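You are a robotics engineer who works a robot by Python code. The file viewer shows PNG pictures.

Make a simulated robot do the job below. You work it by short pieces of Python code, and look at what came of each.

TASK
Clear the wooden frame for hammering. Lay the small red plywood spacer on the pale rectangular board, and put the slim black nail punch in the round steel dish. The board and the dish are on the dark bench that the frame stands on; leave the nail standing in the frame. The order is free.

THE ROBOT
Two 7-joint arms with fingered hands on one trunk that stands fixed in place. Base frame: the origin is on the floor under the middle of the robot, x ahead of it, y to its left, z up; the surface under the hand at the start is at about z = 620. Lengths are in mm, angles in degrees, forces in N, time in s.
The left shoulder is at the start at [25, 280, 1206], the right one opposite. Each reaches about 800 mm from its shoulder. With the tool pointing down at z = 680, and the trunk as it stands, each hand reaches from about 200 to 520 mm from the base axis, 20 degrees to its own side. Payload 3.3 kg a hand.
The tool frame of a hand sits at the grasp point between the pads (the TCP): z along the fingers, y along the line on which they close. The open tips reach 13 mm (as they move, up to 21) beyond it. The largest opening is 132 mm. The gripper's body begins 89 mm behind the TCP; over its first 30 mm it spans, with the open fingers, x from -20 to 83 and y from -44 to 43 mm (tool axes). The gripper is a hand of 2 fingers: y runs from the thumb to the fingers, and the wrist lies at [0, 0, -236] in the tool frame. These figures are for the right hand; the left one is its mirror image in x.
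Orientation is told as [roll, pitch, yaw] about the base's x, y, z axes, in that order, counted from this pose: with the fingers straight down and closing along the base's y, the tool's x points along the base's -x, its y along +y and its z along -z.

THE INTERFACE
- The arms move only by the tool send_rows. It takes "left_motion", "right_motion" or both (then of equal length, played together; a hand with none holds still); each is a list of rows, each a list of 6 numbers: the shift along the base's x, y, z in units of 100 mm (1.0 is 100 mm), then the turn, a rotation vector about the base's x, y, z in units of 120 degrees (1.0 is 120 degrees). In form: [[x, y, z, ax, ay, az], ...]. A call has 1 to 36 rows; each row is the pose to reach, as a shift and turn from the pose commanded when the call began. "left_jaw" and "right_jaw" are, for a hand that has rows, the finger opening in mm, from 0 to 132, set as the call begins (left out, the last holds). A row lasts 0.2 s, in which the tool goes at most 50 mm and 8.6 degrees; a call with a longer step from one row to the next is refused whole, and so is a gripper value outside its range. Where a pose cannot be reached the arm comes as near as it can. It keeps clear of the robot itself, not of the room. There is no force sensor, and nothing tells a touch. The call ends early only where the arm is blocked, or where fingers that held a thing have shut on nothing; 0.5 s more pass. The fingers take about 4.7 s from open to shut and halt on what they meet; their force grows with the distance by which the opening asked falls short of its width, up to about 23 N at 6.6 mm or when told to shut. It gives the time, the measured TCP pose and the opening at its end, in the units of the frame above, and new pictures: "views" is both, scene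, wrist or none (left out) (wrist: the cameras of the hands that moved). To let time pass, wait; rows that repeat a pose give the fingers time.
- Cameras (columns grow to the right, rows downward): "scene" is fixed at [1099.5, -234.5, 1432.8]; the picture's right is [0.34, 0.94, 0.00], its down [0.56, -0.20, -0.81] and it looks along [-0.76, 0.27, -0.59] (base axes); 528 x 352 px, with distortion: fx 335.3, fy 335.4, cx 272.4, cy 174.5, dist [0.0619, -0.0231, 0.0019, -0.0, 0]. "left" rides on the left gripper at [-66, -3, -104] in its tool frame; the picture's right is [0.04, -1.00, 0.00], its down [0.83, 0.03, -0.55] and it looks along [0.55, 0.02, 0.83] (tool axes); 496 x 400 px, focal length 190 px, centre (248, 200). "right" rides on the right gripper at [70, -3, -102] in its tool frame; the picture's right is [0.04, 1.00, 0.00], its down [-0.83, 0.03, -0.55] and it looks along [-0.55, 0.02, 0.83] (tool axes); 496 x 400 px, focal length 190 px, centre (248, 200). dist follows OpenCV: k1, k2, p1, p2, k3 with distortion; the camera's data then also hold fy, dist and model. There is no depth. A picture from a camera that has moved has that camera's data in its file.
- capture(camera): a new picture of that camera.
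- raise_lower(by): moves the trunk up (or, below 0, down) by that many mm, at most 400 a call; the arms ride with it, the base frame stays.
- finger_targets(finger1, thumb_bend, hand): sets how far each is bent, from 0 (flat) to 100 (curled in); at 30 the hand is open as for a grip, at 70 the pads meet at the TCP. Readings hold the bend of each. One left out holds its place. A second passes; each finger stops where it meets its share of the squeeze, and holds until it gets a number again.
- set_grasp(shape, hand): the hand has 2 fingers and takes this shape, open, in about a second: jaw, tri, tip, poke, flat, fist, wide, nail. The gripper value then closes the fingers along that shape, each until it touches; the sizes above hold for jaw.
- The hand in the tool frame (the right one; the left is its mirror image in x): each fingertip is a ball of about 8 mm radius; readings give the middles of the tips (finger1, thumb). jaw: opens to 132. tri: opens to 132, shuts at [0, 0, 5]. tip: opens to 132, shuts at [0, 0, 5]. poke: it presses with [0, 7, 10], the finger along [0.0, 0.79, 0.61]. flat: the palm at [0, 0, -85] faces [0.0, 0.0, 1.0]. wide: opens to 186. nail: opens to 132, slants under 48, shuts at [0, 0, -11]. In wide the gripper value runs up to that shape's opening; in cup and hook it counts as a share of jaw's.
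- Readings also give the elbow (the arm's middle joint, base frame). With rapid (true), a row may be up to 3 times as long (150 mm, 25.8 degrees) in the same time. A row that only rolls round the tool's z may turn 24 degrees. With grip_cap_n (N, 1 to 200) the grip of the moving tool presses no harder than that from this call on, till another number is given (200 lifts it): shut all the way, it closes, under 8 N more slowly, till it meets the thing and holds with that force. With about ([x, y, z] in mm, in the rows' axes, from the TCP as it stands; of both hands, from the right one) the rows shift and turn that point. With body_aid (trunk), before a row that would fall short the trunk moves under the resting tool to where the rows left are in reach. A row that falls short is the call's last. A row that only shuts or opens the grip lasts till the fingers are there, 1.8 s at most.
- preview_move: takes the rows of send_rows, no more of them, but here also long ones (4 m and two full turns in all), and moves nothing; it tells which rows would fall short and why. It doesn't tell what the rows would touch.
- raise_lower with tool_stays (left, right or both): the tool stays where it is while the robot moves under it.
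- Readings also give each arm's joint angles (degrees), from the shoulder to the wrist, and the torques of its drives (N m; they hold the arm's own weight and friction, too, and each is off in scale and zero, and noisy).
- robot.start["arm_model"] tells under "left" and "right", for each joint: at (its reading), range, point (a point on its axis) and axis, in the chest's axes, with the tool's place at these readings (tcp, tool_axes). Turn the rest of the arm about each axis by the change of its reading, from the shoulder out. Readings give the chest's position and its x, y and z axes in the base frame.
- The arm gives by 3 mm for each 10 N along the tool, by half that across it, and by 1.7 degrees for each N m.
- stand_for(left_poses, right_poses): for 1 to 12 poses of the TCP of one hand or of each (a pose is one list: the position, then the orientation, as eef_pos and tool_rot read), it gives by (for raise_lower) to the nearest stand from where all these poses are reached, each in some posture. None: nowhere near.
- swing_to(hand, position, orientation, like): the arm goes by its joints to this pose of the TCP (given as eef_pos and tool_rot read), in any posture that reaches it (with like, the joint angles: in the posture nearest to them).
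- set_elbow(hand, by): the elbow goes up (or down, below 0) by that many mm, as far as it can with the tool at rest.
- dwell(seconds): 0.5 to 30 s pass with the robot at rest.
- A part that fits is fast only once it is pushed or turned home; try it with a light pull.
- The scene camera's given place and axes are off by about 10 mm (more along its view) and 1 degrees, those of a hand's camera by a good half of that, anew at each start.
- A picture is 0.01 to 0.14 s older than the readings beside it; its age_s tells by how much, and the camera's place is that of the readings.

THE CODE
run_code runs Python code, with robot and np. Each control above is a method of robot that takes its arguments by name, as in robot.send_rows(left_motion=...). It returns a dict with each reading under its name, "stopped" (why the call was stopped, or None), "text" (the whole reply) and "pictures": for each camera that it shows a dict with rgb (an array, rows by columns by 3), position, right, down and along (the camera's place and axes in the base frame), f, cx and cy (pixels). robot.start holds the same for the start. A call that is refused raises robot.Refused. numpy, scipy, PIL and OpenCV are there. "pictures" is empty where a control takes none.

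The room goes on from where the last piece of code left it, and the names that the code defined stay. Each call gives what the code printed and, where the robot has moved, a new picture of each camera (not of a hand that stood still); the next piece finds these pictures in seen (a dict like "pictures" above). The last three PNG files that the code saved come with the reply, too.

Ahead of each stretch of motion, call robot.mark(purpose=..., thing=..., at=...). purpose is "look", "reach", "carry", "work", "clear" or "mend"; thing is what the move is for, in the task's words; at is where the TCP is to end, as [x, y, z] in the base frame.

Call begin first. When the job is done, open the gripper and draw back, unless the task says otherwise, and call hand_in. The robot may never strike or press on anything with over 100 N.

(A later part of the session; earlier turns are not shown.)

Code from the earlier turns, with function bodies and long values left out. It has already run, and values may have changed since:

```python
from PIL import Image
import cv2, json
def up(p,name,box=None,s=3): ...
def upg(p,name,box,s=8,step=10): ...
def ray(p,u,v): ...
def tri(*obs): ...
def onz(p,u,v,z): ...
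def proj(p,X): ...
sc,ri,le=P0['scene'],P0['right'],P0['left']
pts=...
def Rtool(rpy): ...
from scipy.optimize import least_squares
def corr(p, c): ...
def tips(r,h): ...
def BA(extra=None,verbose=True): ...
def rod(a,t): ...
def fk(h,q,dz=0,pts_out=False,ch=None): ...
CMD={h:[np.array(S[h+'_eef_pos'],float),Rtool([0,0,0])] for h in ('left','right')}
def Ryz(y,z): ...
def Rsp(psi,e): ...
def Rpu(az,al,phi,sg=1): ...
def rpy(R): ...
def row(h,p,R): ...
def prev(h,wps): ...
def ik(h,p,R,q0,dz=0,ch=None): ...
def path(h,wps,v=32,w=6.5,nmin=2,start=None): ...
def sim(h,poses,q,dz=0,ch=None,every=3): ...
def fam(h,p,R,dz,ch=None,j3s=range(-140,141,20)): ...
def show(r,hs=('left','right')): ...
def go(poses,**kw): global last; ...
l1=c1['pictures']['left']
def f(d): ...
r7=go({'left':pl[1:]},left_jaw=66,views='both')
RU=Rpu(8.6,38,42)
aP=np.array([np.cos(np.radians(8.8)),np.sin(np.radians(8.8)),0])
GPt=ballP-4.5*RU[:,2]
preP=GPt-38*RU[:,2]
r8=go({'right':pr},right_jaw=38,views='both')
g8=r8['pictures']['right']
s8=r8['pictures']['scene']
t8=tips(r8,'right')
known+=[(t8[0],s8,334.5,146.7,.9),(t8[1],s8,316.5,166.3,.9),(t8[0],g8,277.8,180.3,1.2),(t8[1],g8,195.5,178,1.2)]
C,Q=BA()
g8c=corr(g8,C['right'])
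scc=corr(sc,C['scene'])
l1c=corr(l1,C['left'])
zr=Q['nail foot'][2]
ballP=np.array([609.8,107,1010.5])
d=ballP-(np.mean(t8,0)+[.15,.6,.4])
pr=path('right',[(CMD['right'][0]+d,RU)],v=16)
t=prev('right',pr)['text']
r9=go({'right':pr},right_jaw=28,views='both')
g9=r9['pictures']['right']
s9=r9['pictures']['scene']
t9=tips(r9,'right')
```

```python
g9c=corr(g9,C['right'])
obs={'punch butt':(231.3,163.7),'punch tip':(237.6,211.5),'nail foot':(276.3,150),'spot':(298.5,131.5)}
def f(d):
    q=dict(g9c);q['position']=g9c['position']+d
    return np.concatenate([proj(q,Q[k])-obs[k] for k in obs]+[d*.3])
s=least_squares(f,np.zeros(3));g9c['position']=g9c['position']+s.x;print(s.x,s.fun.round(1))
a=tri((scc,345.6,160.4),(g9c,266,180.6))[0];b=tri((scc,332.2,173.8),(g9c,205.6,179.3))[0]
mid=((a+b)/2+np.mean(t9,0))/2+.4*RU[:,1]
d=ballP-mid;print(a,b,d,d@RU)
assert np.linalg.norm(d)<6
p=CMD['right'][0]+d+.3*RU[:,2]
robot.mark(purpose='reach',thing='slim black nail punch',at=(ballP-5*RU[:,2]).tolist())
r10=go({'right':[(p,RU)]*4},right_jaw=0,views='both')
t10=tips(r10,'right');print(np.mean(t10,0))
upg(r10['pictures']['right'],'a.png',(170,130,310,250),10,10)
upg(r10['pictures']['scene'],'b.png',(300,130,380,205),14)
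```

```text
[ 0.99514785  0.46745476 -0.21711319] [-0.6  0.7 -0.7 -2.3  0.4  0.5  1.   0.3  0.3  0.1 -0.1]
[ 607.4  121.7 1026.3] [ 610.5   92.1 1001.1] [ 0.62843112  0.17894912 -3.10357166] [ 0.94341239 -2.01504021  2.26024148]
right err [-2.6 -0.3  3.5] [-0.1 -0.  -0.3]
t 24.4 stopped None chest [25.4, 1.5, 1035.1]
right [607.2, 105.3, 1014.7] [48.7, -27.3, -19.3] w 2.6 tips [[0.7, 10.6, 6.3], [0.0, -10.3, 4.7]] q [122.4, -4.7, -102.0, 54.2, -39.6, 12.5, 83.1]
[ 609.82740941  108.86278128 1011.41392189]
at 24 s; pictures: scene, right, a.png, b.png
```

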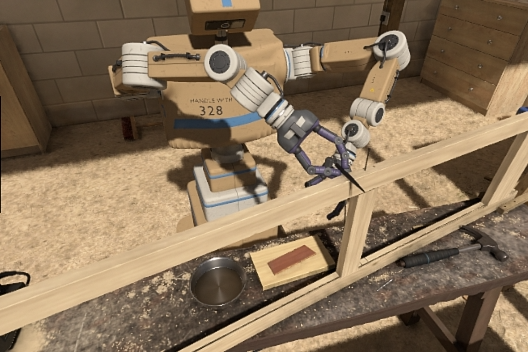

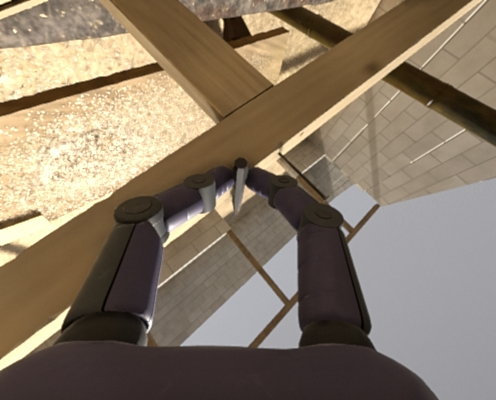

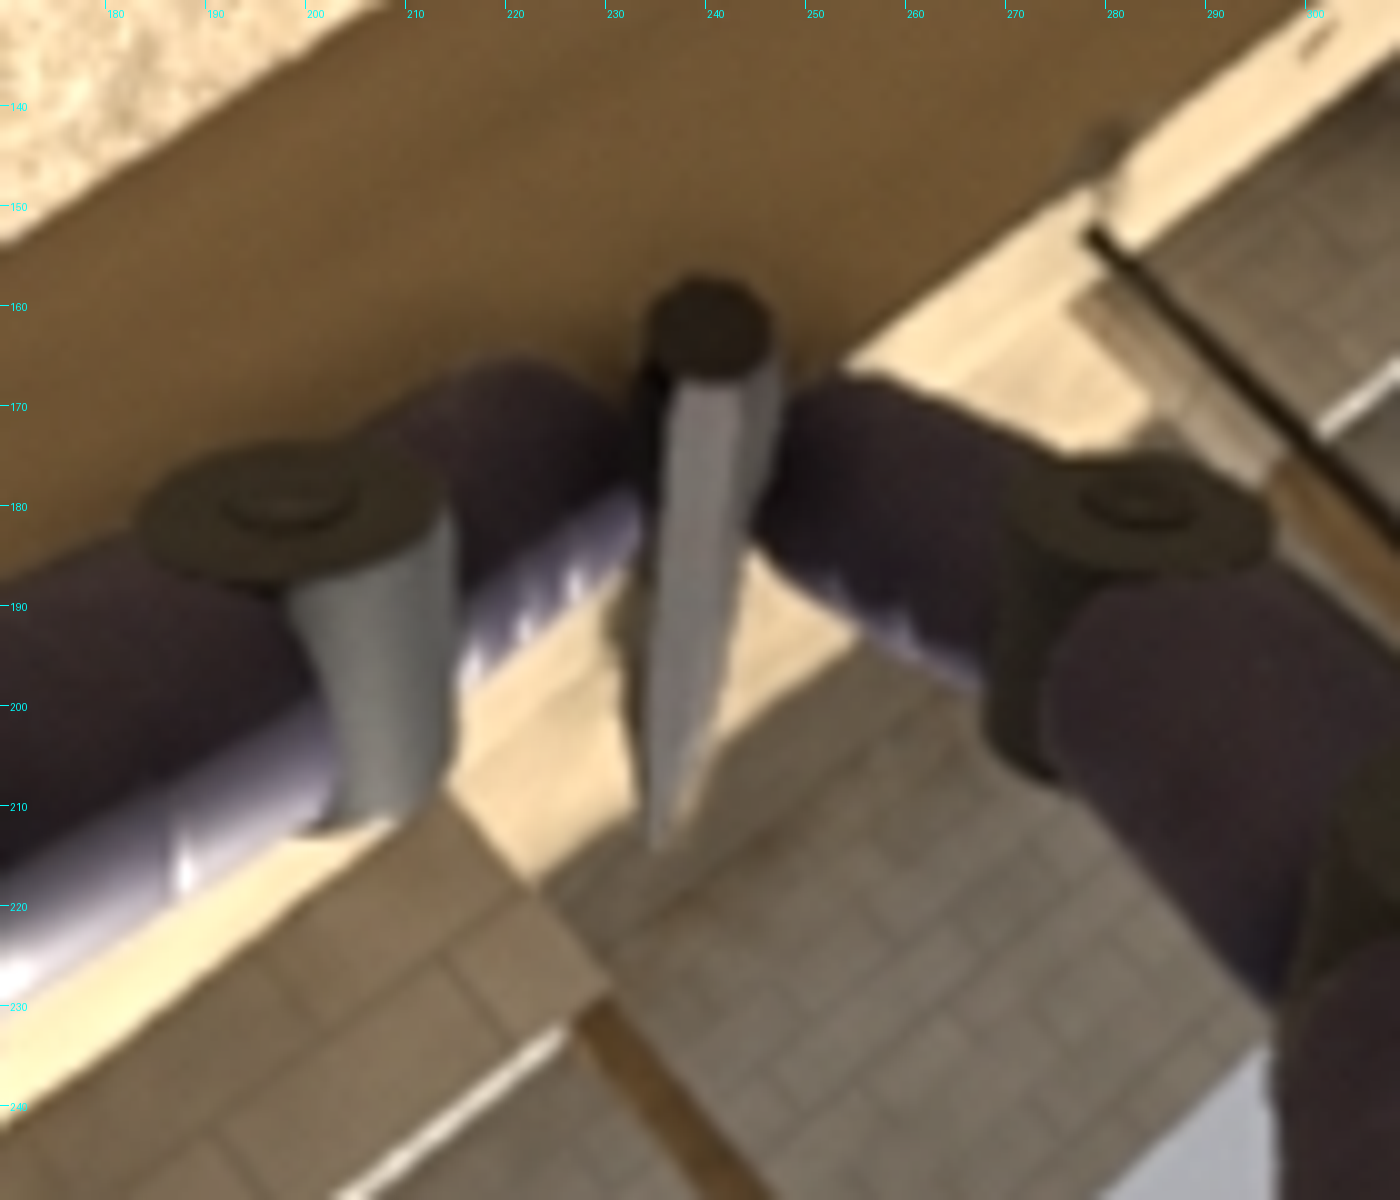

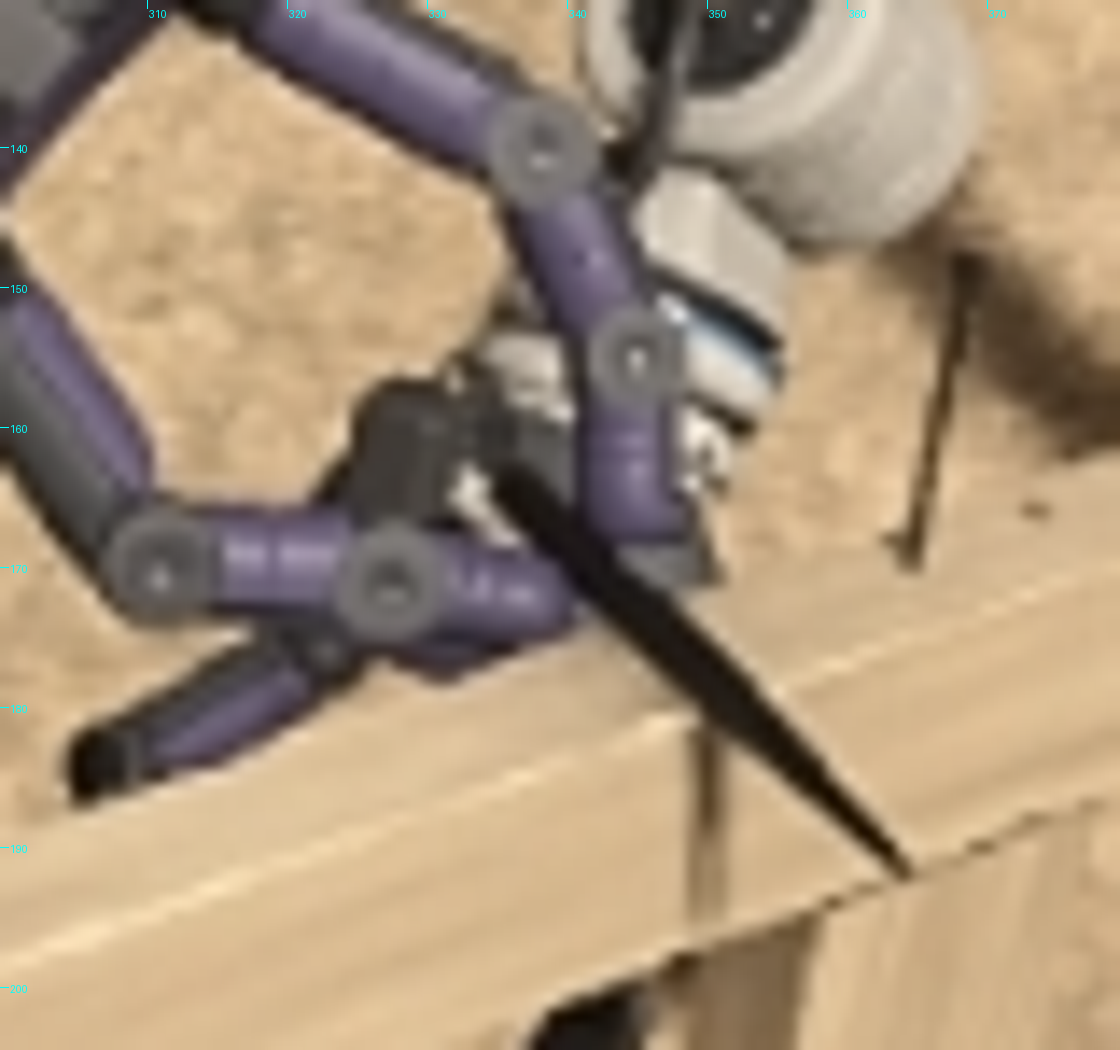

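```python
g10c=corr(r10['pictures']['right'],C['right']);g10c['position']=g10c['position']+s.x
a=tri((scc,344.3,165.3),(g10c,255.5,179))[0];b=tri((scc,336.8,171.5),(g10c,221,178.3))[0]
bu=tri((scc,335.8,163.8),(g10c,240.5,162))[0];tp=tri((scc,364.5,192),(g10c,235,214.3))[0]
ax=(tp-bu)/np.linalg.norm(tp-bu);m=(a+b)/2
off=bu+ax*((m-bu)@ax)-m
print(a,b,bu,tp,'along',(m-bu)@ax,'off',off@RU,'axis tool',ax@RU)
assert np.linalg.norm(off)<3.5
p0=CMD['right'][0]
robot.mark(purpose='carry',thing='slim black nail punch',at=[498,-167,643])
r11=go({'right':[(p0+[0,0,z],RU) for z in (4,12,20,25)]},views='both')
upg(r11['pictures']['right'],'a.png',(170,130,310,250),10,10)
upg(r11['pictures']['scene'],'b.png',(300,120,380,205),14)
```

```text
[ 610.8  118.5 1017.4] [ 610.9  101.7 1004.4] [ 592.   109.6 1010.2] [ 693.5  115.1 1011.5] along 18.856850847095284 off [0.37929668 0.07769577 0.57599786] axis tool [-0.82964111 -0.06264308  0.55477154]
right err [-1.1  0.3  2.1] [-0.1 -0.  -0.2]
t 25.6 stopped None chest [25.4, 1.6, 1035.1]
right [608.7, 105.9, 1038.3] [48.7, -27.3, -19.2] w 5.1 tips [[0.5, 10.1, 5.1], [0.2, -9.1, 4.4]] q [124.8, -6.4, -101.8, 49.4, -41.5, 16.7, 82.3]
at 26 s; pictures: scene, right, a.png, b.png
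```

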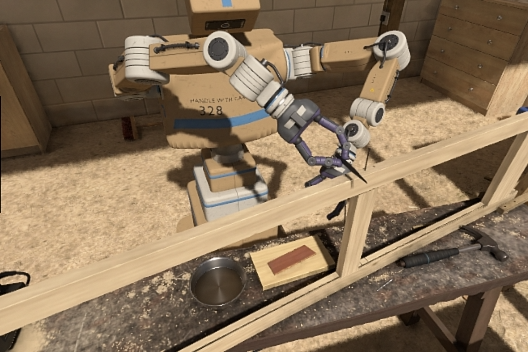

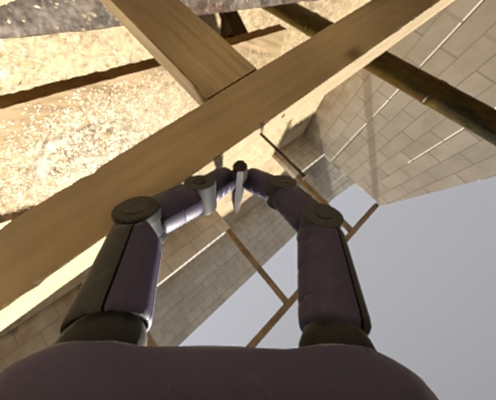

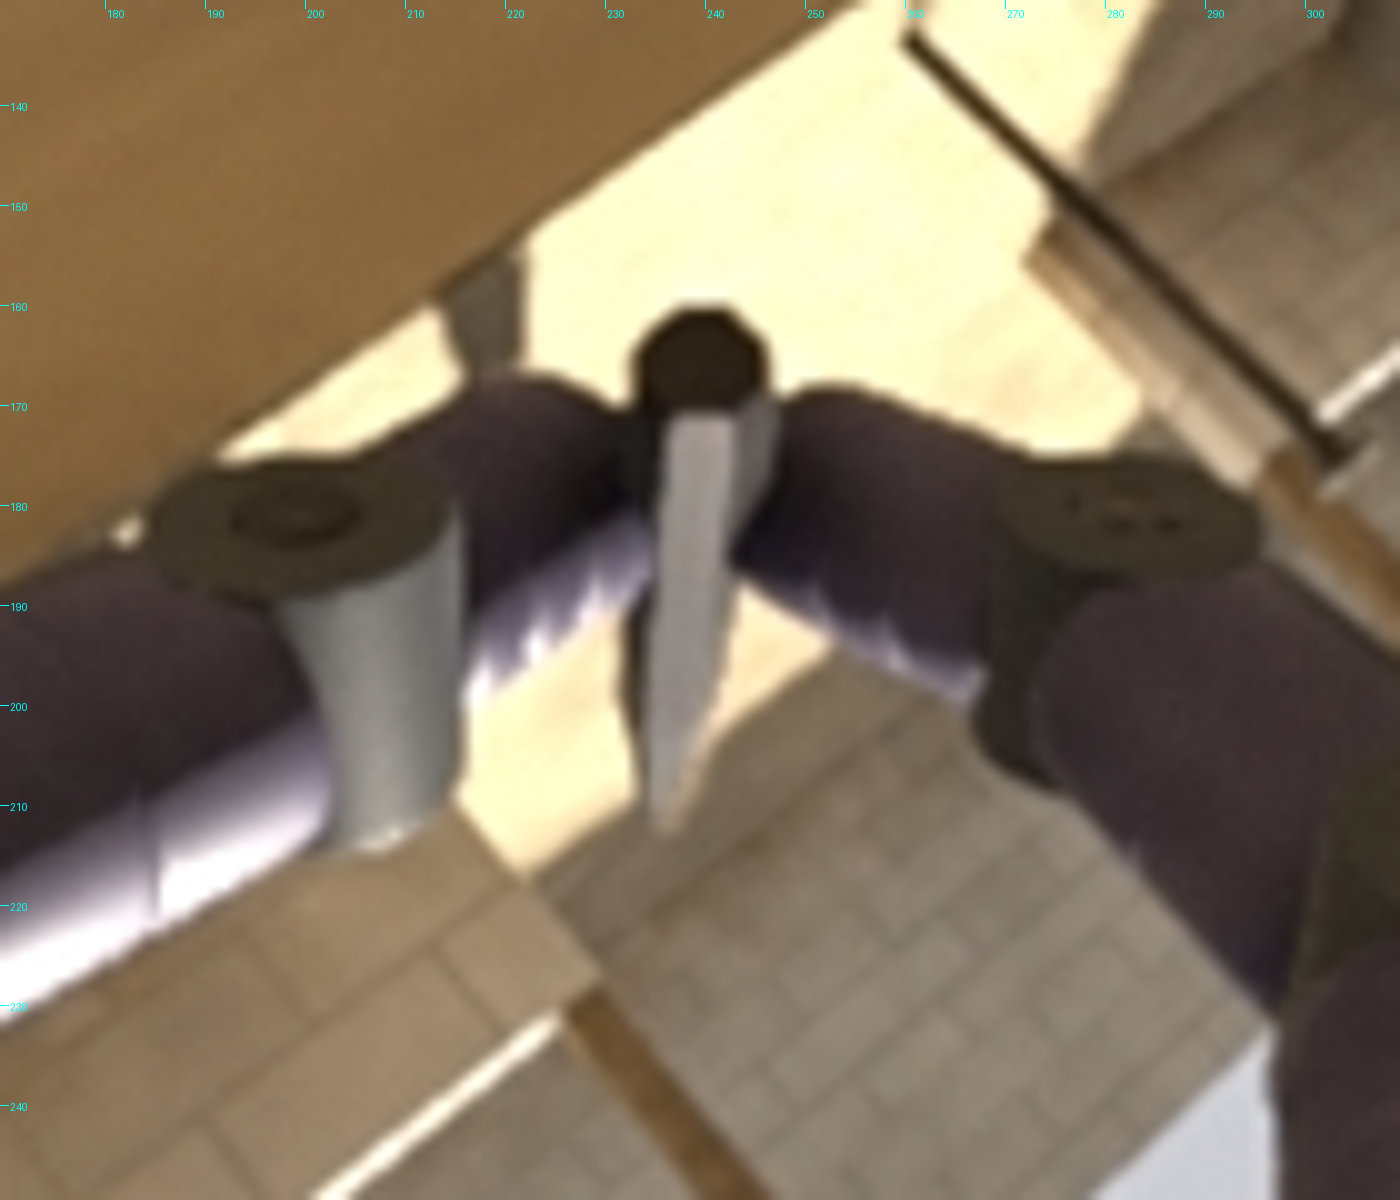

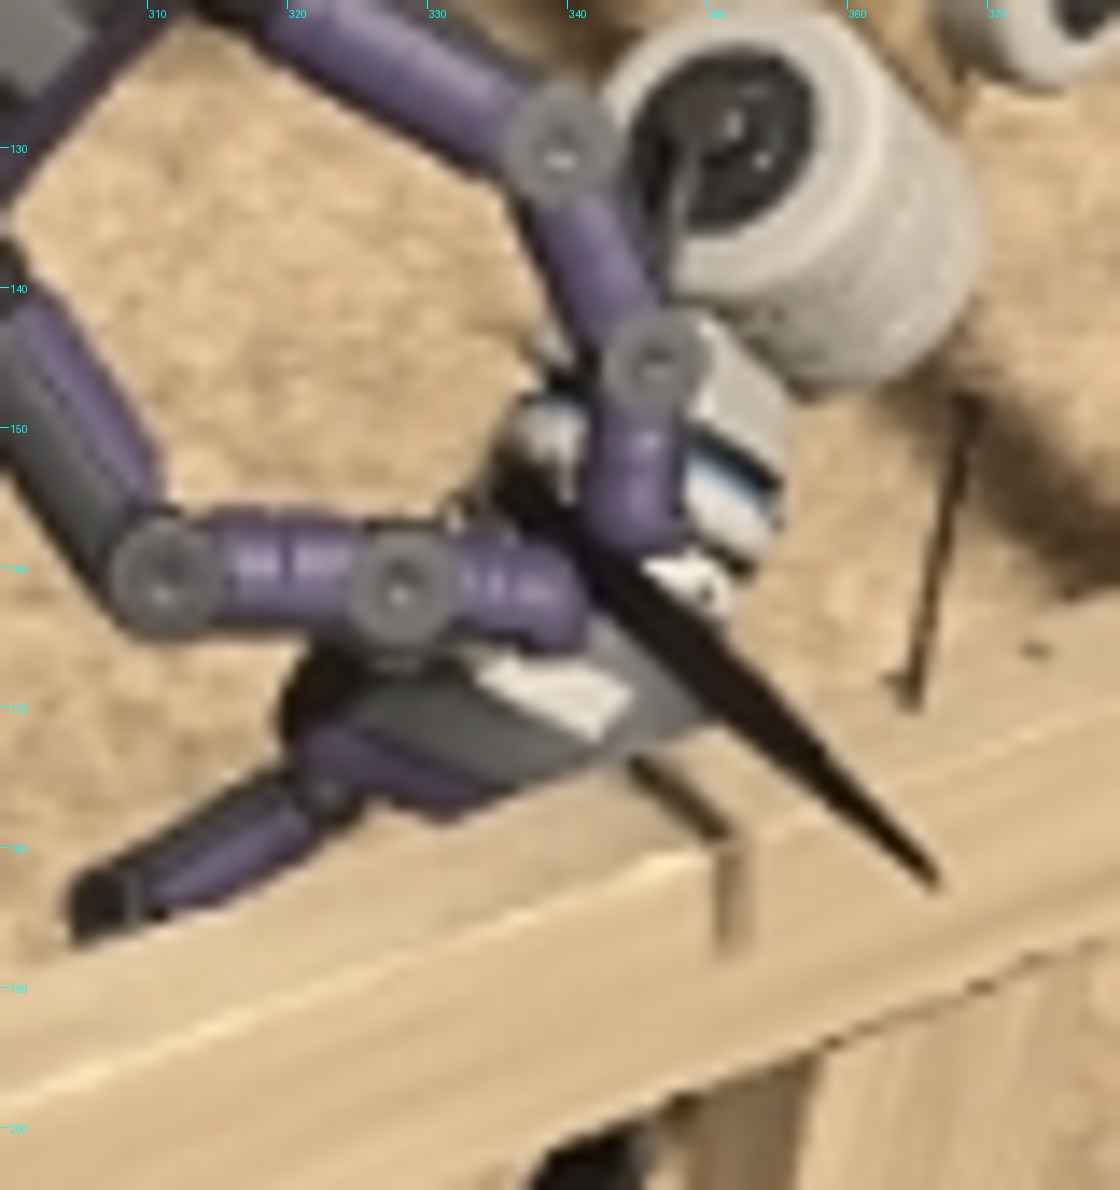

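```python
RD=Rpu(12,31,0)
p0=CMD['right'][0]
PD=np.array([502.6,-166.4,639])-5*RD[:,2]
pr=path('right',[([565,62,1046],Rpu(9,38,40)),([518,-5,1025],Rpu(10,36,30)),([501,-125,880],Rpu(12,33,10)),(PD+[0,2,120],RD),(PD+[0,0,45],RD)],v=30)
t=prev('right',pr+[(PD,RD)])['text'];print(t,len(pr))
assert 'every row' in t
robot.mark(purpose='carry',thing='slim black nail punch',at=PD.tolist())
r12=go({'right':pr},views='both')
upg(r12['pictures']['right'],'a.png',(110,50,380,260),5,10)
upg(r12['pictures']['scene'],'b.png',(170,215,270,315),12)
l12=robot.capture(camera='left')['pictures']['left'];l12['n']='left'
upg(l12,'c.png',(250,0,400,90),9)
```

```text
every row is in reach
right fingertips at the last pose, as now bent (base frame): [[499.0, -158.0, 641.0], [502.0, -176.0, 642.0]] 20
right err [-0.8 -1.4 45.6] [-0.3 -0.1  0. ]
t 29.8 stopped stopped in row 18 (right hand): the held thing left the tool; the commanded pose is now the measured one chest [25.1, 1.0, 1035.1]
right [499.3, -168.3, 733.9] [-0.3, -31.0, 12.2] w 0.0 tips [[-0.5, 6.2, 5.3], [-0.2, -5.9, 4.9]] q [113.6, 22.1, -124.5, 110.0, -49.4, -23.0, 71.2]
time: 29.8
left_eef_pos: [473.9, 148.1, 770.7]
left_tool_rot: [-0.1, -44.3, -59.8]
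left_width: 65.2
left_shape: jaw
left_bend: [50.0, 50.0]
left_fingertips: [[0.1, 40.5, 4.8], [0.0, -40.6, 4.7]]
left_joint angles: [121.3, 40.1, -142.7, 112.2, -6.4, 0.5, -172.4]
left_joint torques: [11.23, -1.74, 5.01, -0.68, 1.0, 0.04, 0.01]
left_elbow: [260.6, 455.4, 1114.8]
right_eef_pos: [499.3, -168.3, 733.9]
right_tool_rot: [-0.3, -31.0, 12.2]
right_width: 0.0
right_shape: jaw
right_bend: [71.0, 70.0]
right_fingertips: [[-0.5, 6.2, 5.3], [-0.2, -5.9, 4.9]]
right_joint angles: [113.6, 22.1, -124.5, 110.0, -49.4, -23.0, 71.2]
right_joint torques: [13.58, -0.13, 4.4, 0.13, 0.15, -0.41, -0.02]
right_elbow: [308.0, -366.7, 1106.3]
right joints allow a turn about the tool's z of: [110.0, -250.0]
trunk travel left (down, up): [-317.0, 444.0]
chest position: [25.1, 1.0, 1035.1]
chest axes: [[0.995, -0.0001, -0.1002], [0.0, 1.0, -0.0006], [0.1002, 0.0006, 0.995]]
stopped in row 18 (right hand): the held thing left the tool; the commanded pose is now the measured one
at 30 s; pictures: scene, right, a.png, b.png, c.png
```

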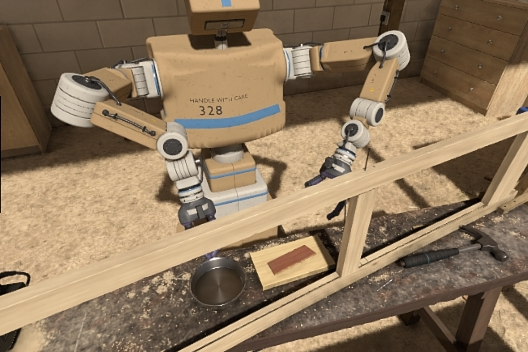

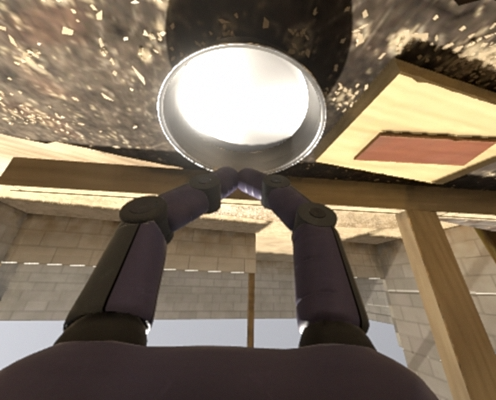

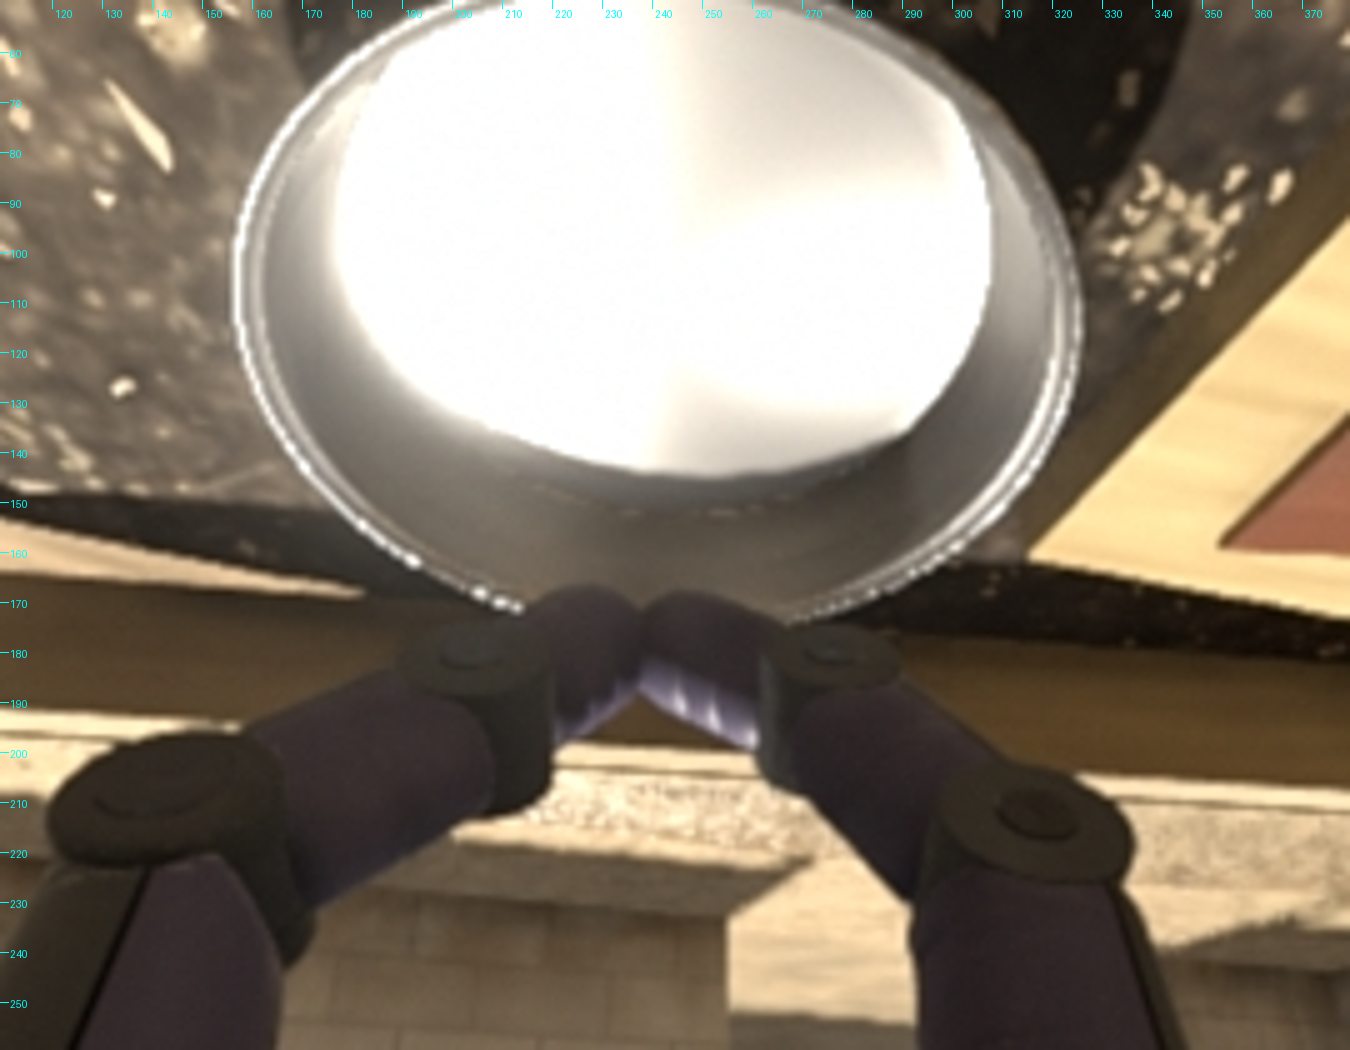

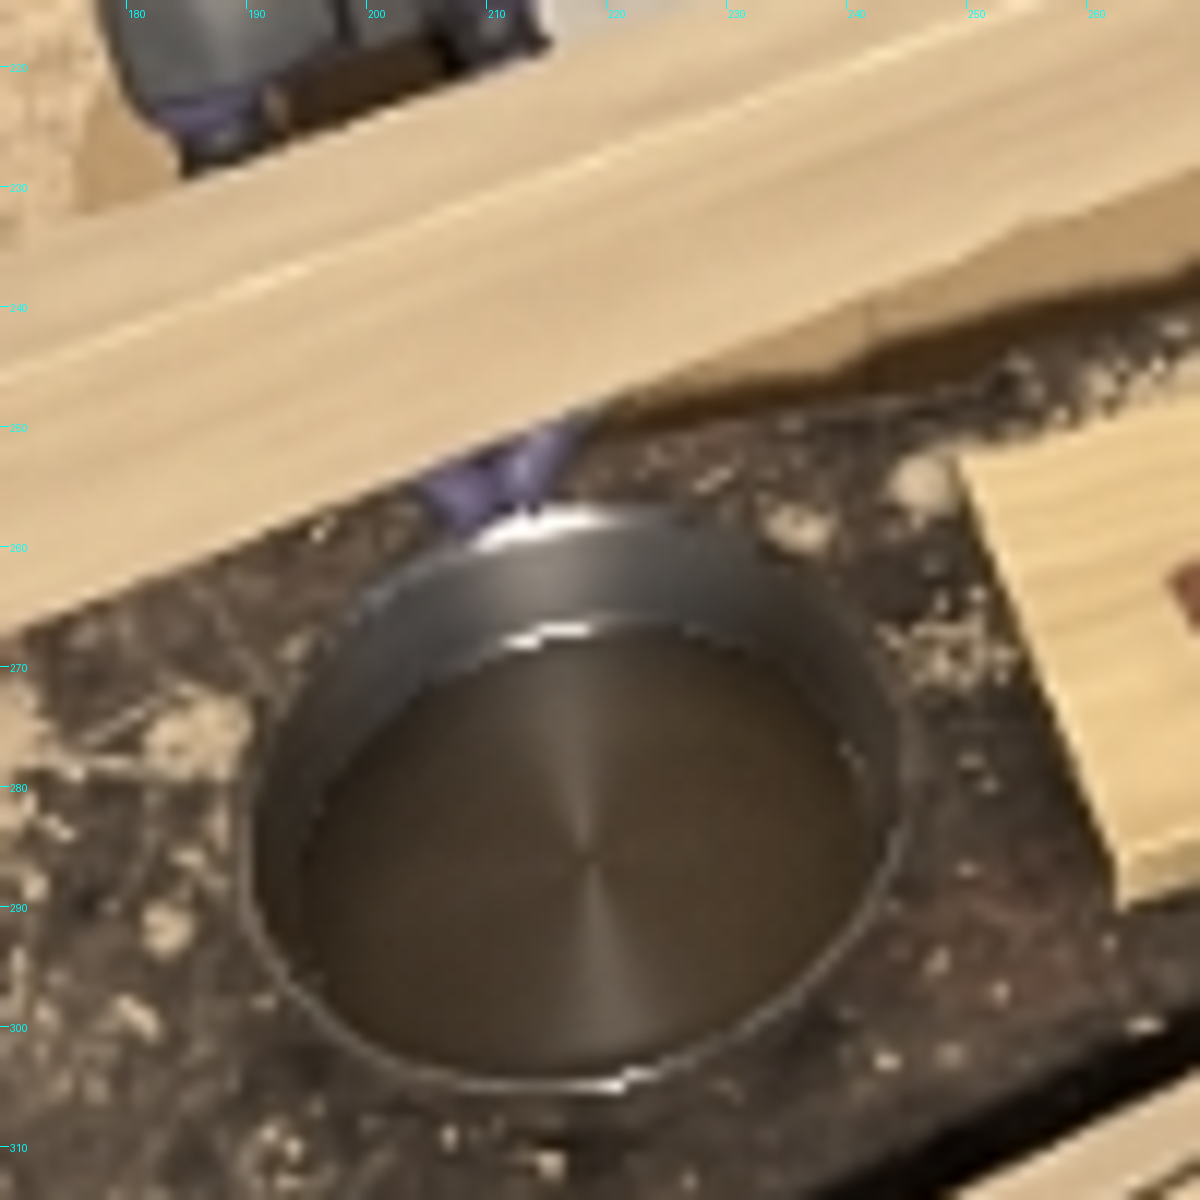

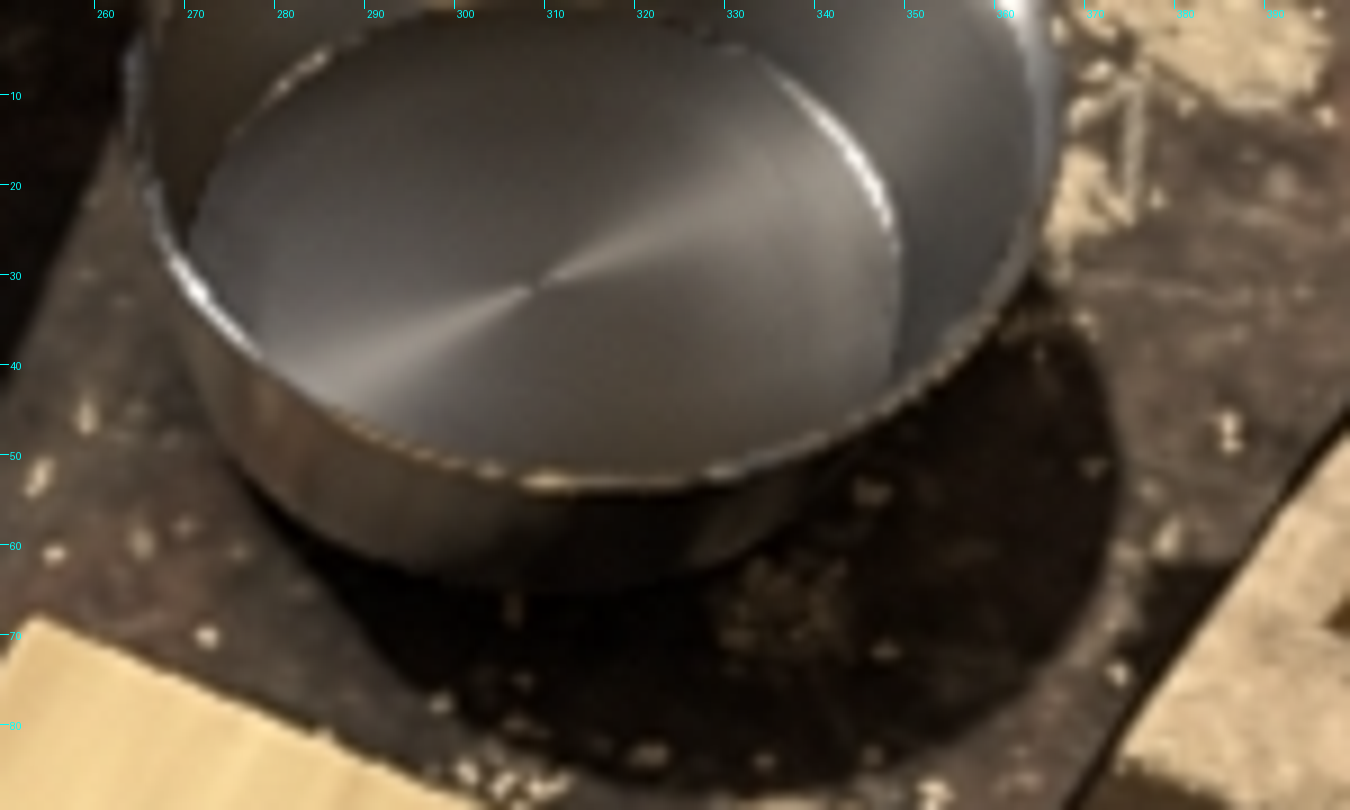

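```python
CMD['right']=[np.array(r12['right_eef_pos'],float),Rtool(r12['right_tool_rot'])]
def avg(cam,n=4):
    ps=[robot.capture(camera=cam)['pictures'][cam] for i in range(n)]
    p=dict(ps[-1]);p['rgb']=np.mean([q['rgb'].astype(float) for q in ps],0);p['n']=cam;return p
sN,lN,gN=avg('scene'),avg('left'),avg('right')
def gam(p,g=.55):
    q=dict(p);q['rgb']=255*(np.asarray(p['rgb'],float)/255)**g;return q
def dif(a,b):
    A=a['rgb'].astype(float);B=b['rgb'].astype(float);B=B*np.median(A.mean(2)/(B.mean(2)+1e-3))
    return {'rgb':np.clip(128+3*(A-B),0,255)}
up(dif(sN,r11['pictures']['scene']),'a.png',None,3)
up(gam(lN),'b.png',None,3)
up(gam(gN),'c.png',(0,0,496,260),3)
```

```text
at 30 s; pictures: a.png, b.png, c.png
```

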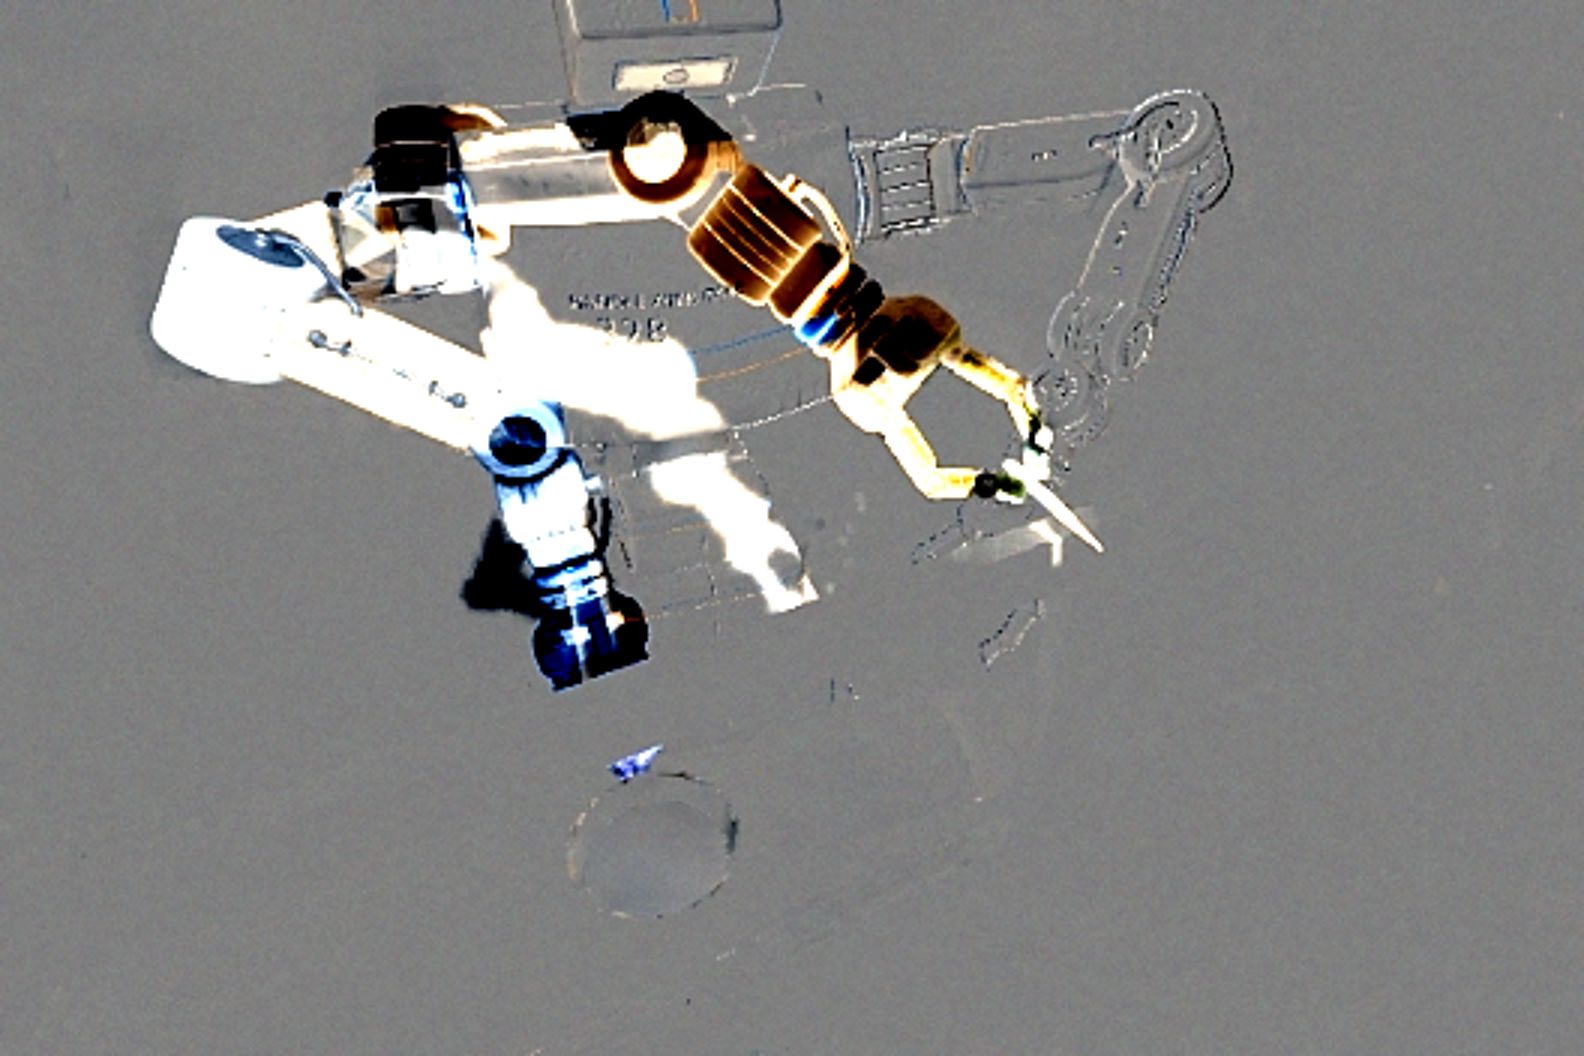

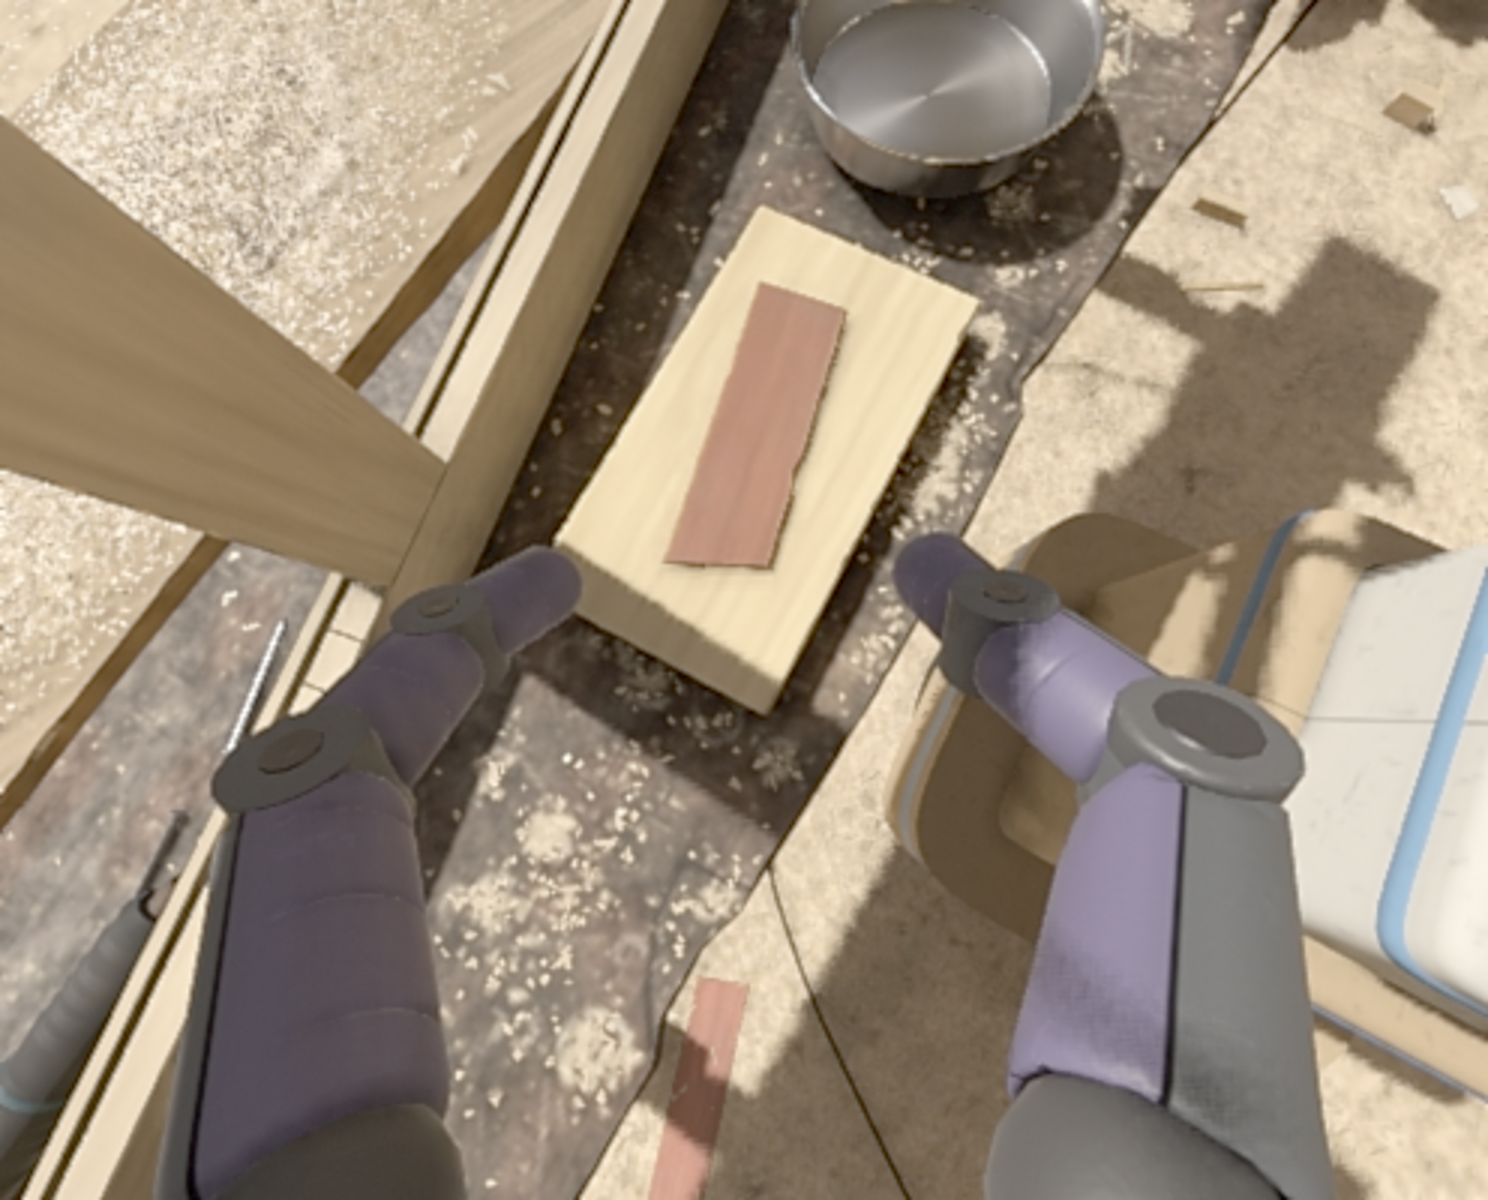

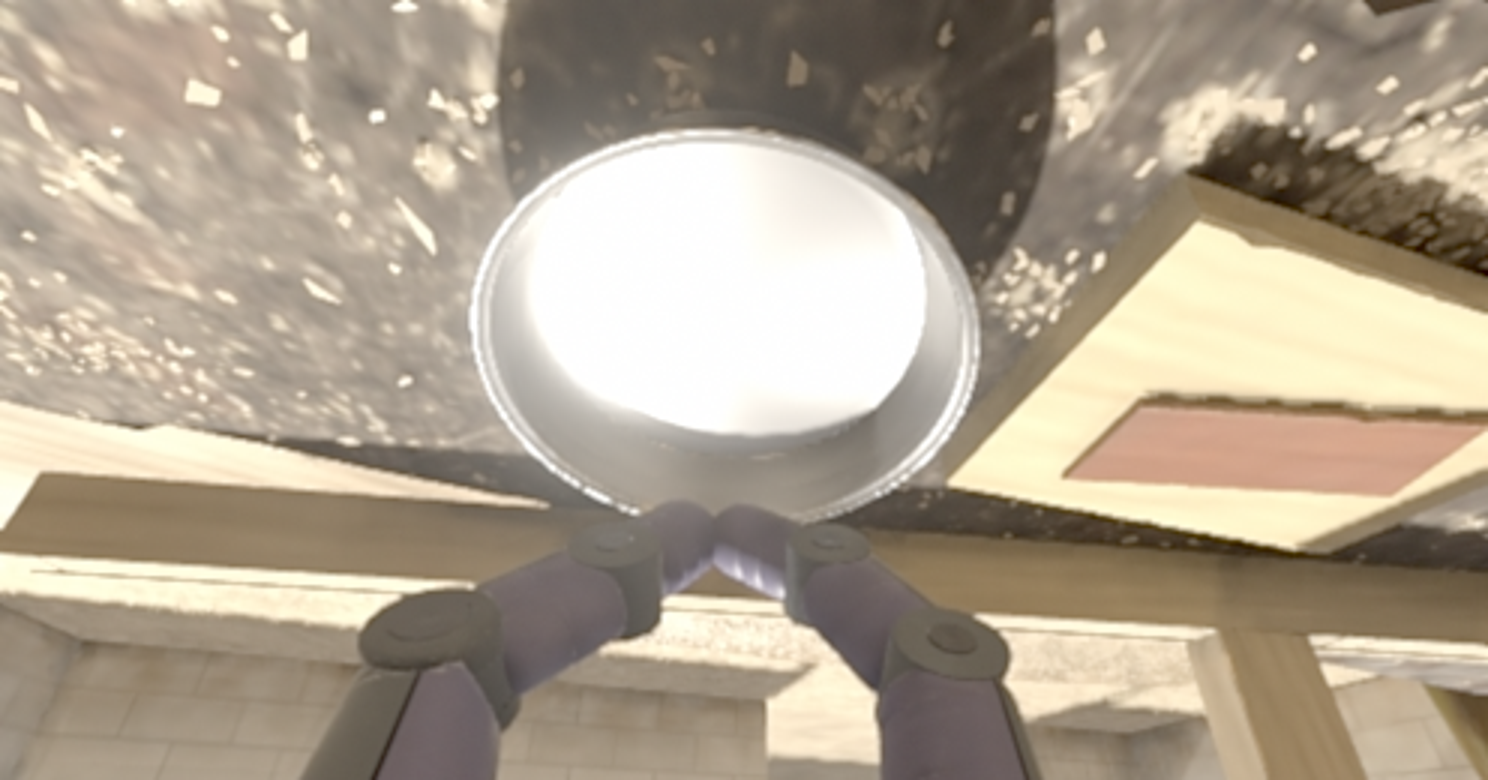

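```python
def warp_to(p,pc,box,z,res=1.0):
    xs=np.arange(box[0],box[1],res);ys=np.arange(box[2],box[3],res)
    Y,X=np.meshgrid(ys,xs);D=np.stack([X,Y,np.full_like(X,z)],-1)-pc['position']
    zz=D@pc['along'];x=D@pc['right']/zz;y=D@pc['down']/zz
    bad=zz<=0
    if 'dist' in pc:
        k1,k2,p1,p2,k3=pc['dist'];r=x*x+y*y;bad|=r>1.3;g=1+k1*r+k2*r*r
        x,y=x*g+2*p1*x*y,y*g+p1*(r+2*y*y)
    u=pc['cx']+pc['f']*x;v=pc['cy']+pc['f']*y;u[bad]=-10
    return cv2.remap(np.asarray(p['rgb'],np.float32),u.astype(np.float32),v.astype(np.float32),cv2.INTER_CUBIC,borderValue=(0,0,255)).clip(0,255)
l7=r7['pictures']['left']
A=cv2.cvtColor(lN['rgb'].astype(np.uint8),cv2.COLOR_RGB2GRAY);B=cv2.cvtColor(l7['rgb'].astype(np.uint8),cv2.COLOR_RGB2GRAY)
fl=cv2.calcOpticalFlowFarneback(A,B,None,.5,2,41,5,7,1.5,0)
gx,gy=np.meshgrid(np.arange(496),np.arange(400))
Bw=cv2.remap(l7['rgb'].astype(np.float32),(gx+fl[...,0]).astype(np.float32),(gy+fl[...,1]).astype(np.float32),cv2.INTER_CUBIC)
up(dif(lN,{'rgb':Bw}),'a.png',None,3)
box=(330,830,-800,600)
ims=[warp_to(gam(p,.7),corr(p,C[p['n']]),box,628) for p in (sN,gN,lN)]
Image.fromarray(np.vstack(ims).astype(np.uint8)).save('b.png')
im=np.hstack([dif(gN,r12['pictures']['right'])['rgb'][:352],dif(sN,r12['pictures']['scene'])['rgb'],dif(lN,l12)['rgb'][:352]])
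Image.fromarray(im.astype(np.uint8)).save('c.png')
for i,(p,R) in enumerate(pr): print(i+1,p.round(0))
```

```text
1 [ 604.  101. 1038.]
2 [ 588.   86. 1043.]
3 [ 567.   65. 1046.]
4 [ 548.   42. 1043.]
5 [ 529.   17. 1035.]
6 [ 518.   -6. 1025.]
7 [ 513.  -27. 1011.]
8 [509. -48. 991.]
9 [506. -69. 968.]
10 [504. -88. 942.]
11 [ 502. -106.  915.]
12 [ 501. -121.  888.]
13 [ 501. -134.  862.]
14 [ 500. -146.  835.]
15 [ 500. -157.  806.]
16 [ 500. -164.  777.]
17 [ 500. -166.  748.]
18 [ 500. -167.  718.]
19 [ 500. -167.  696.]
20 [ 500. -167.  688.]
at 30 s; pictures: a.png, b.png, c.png
```

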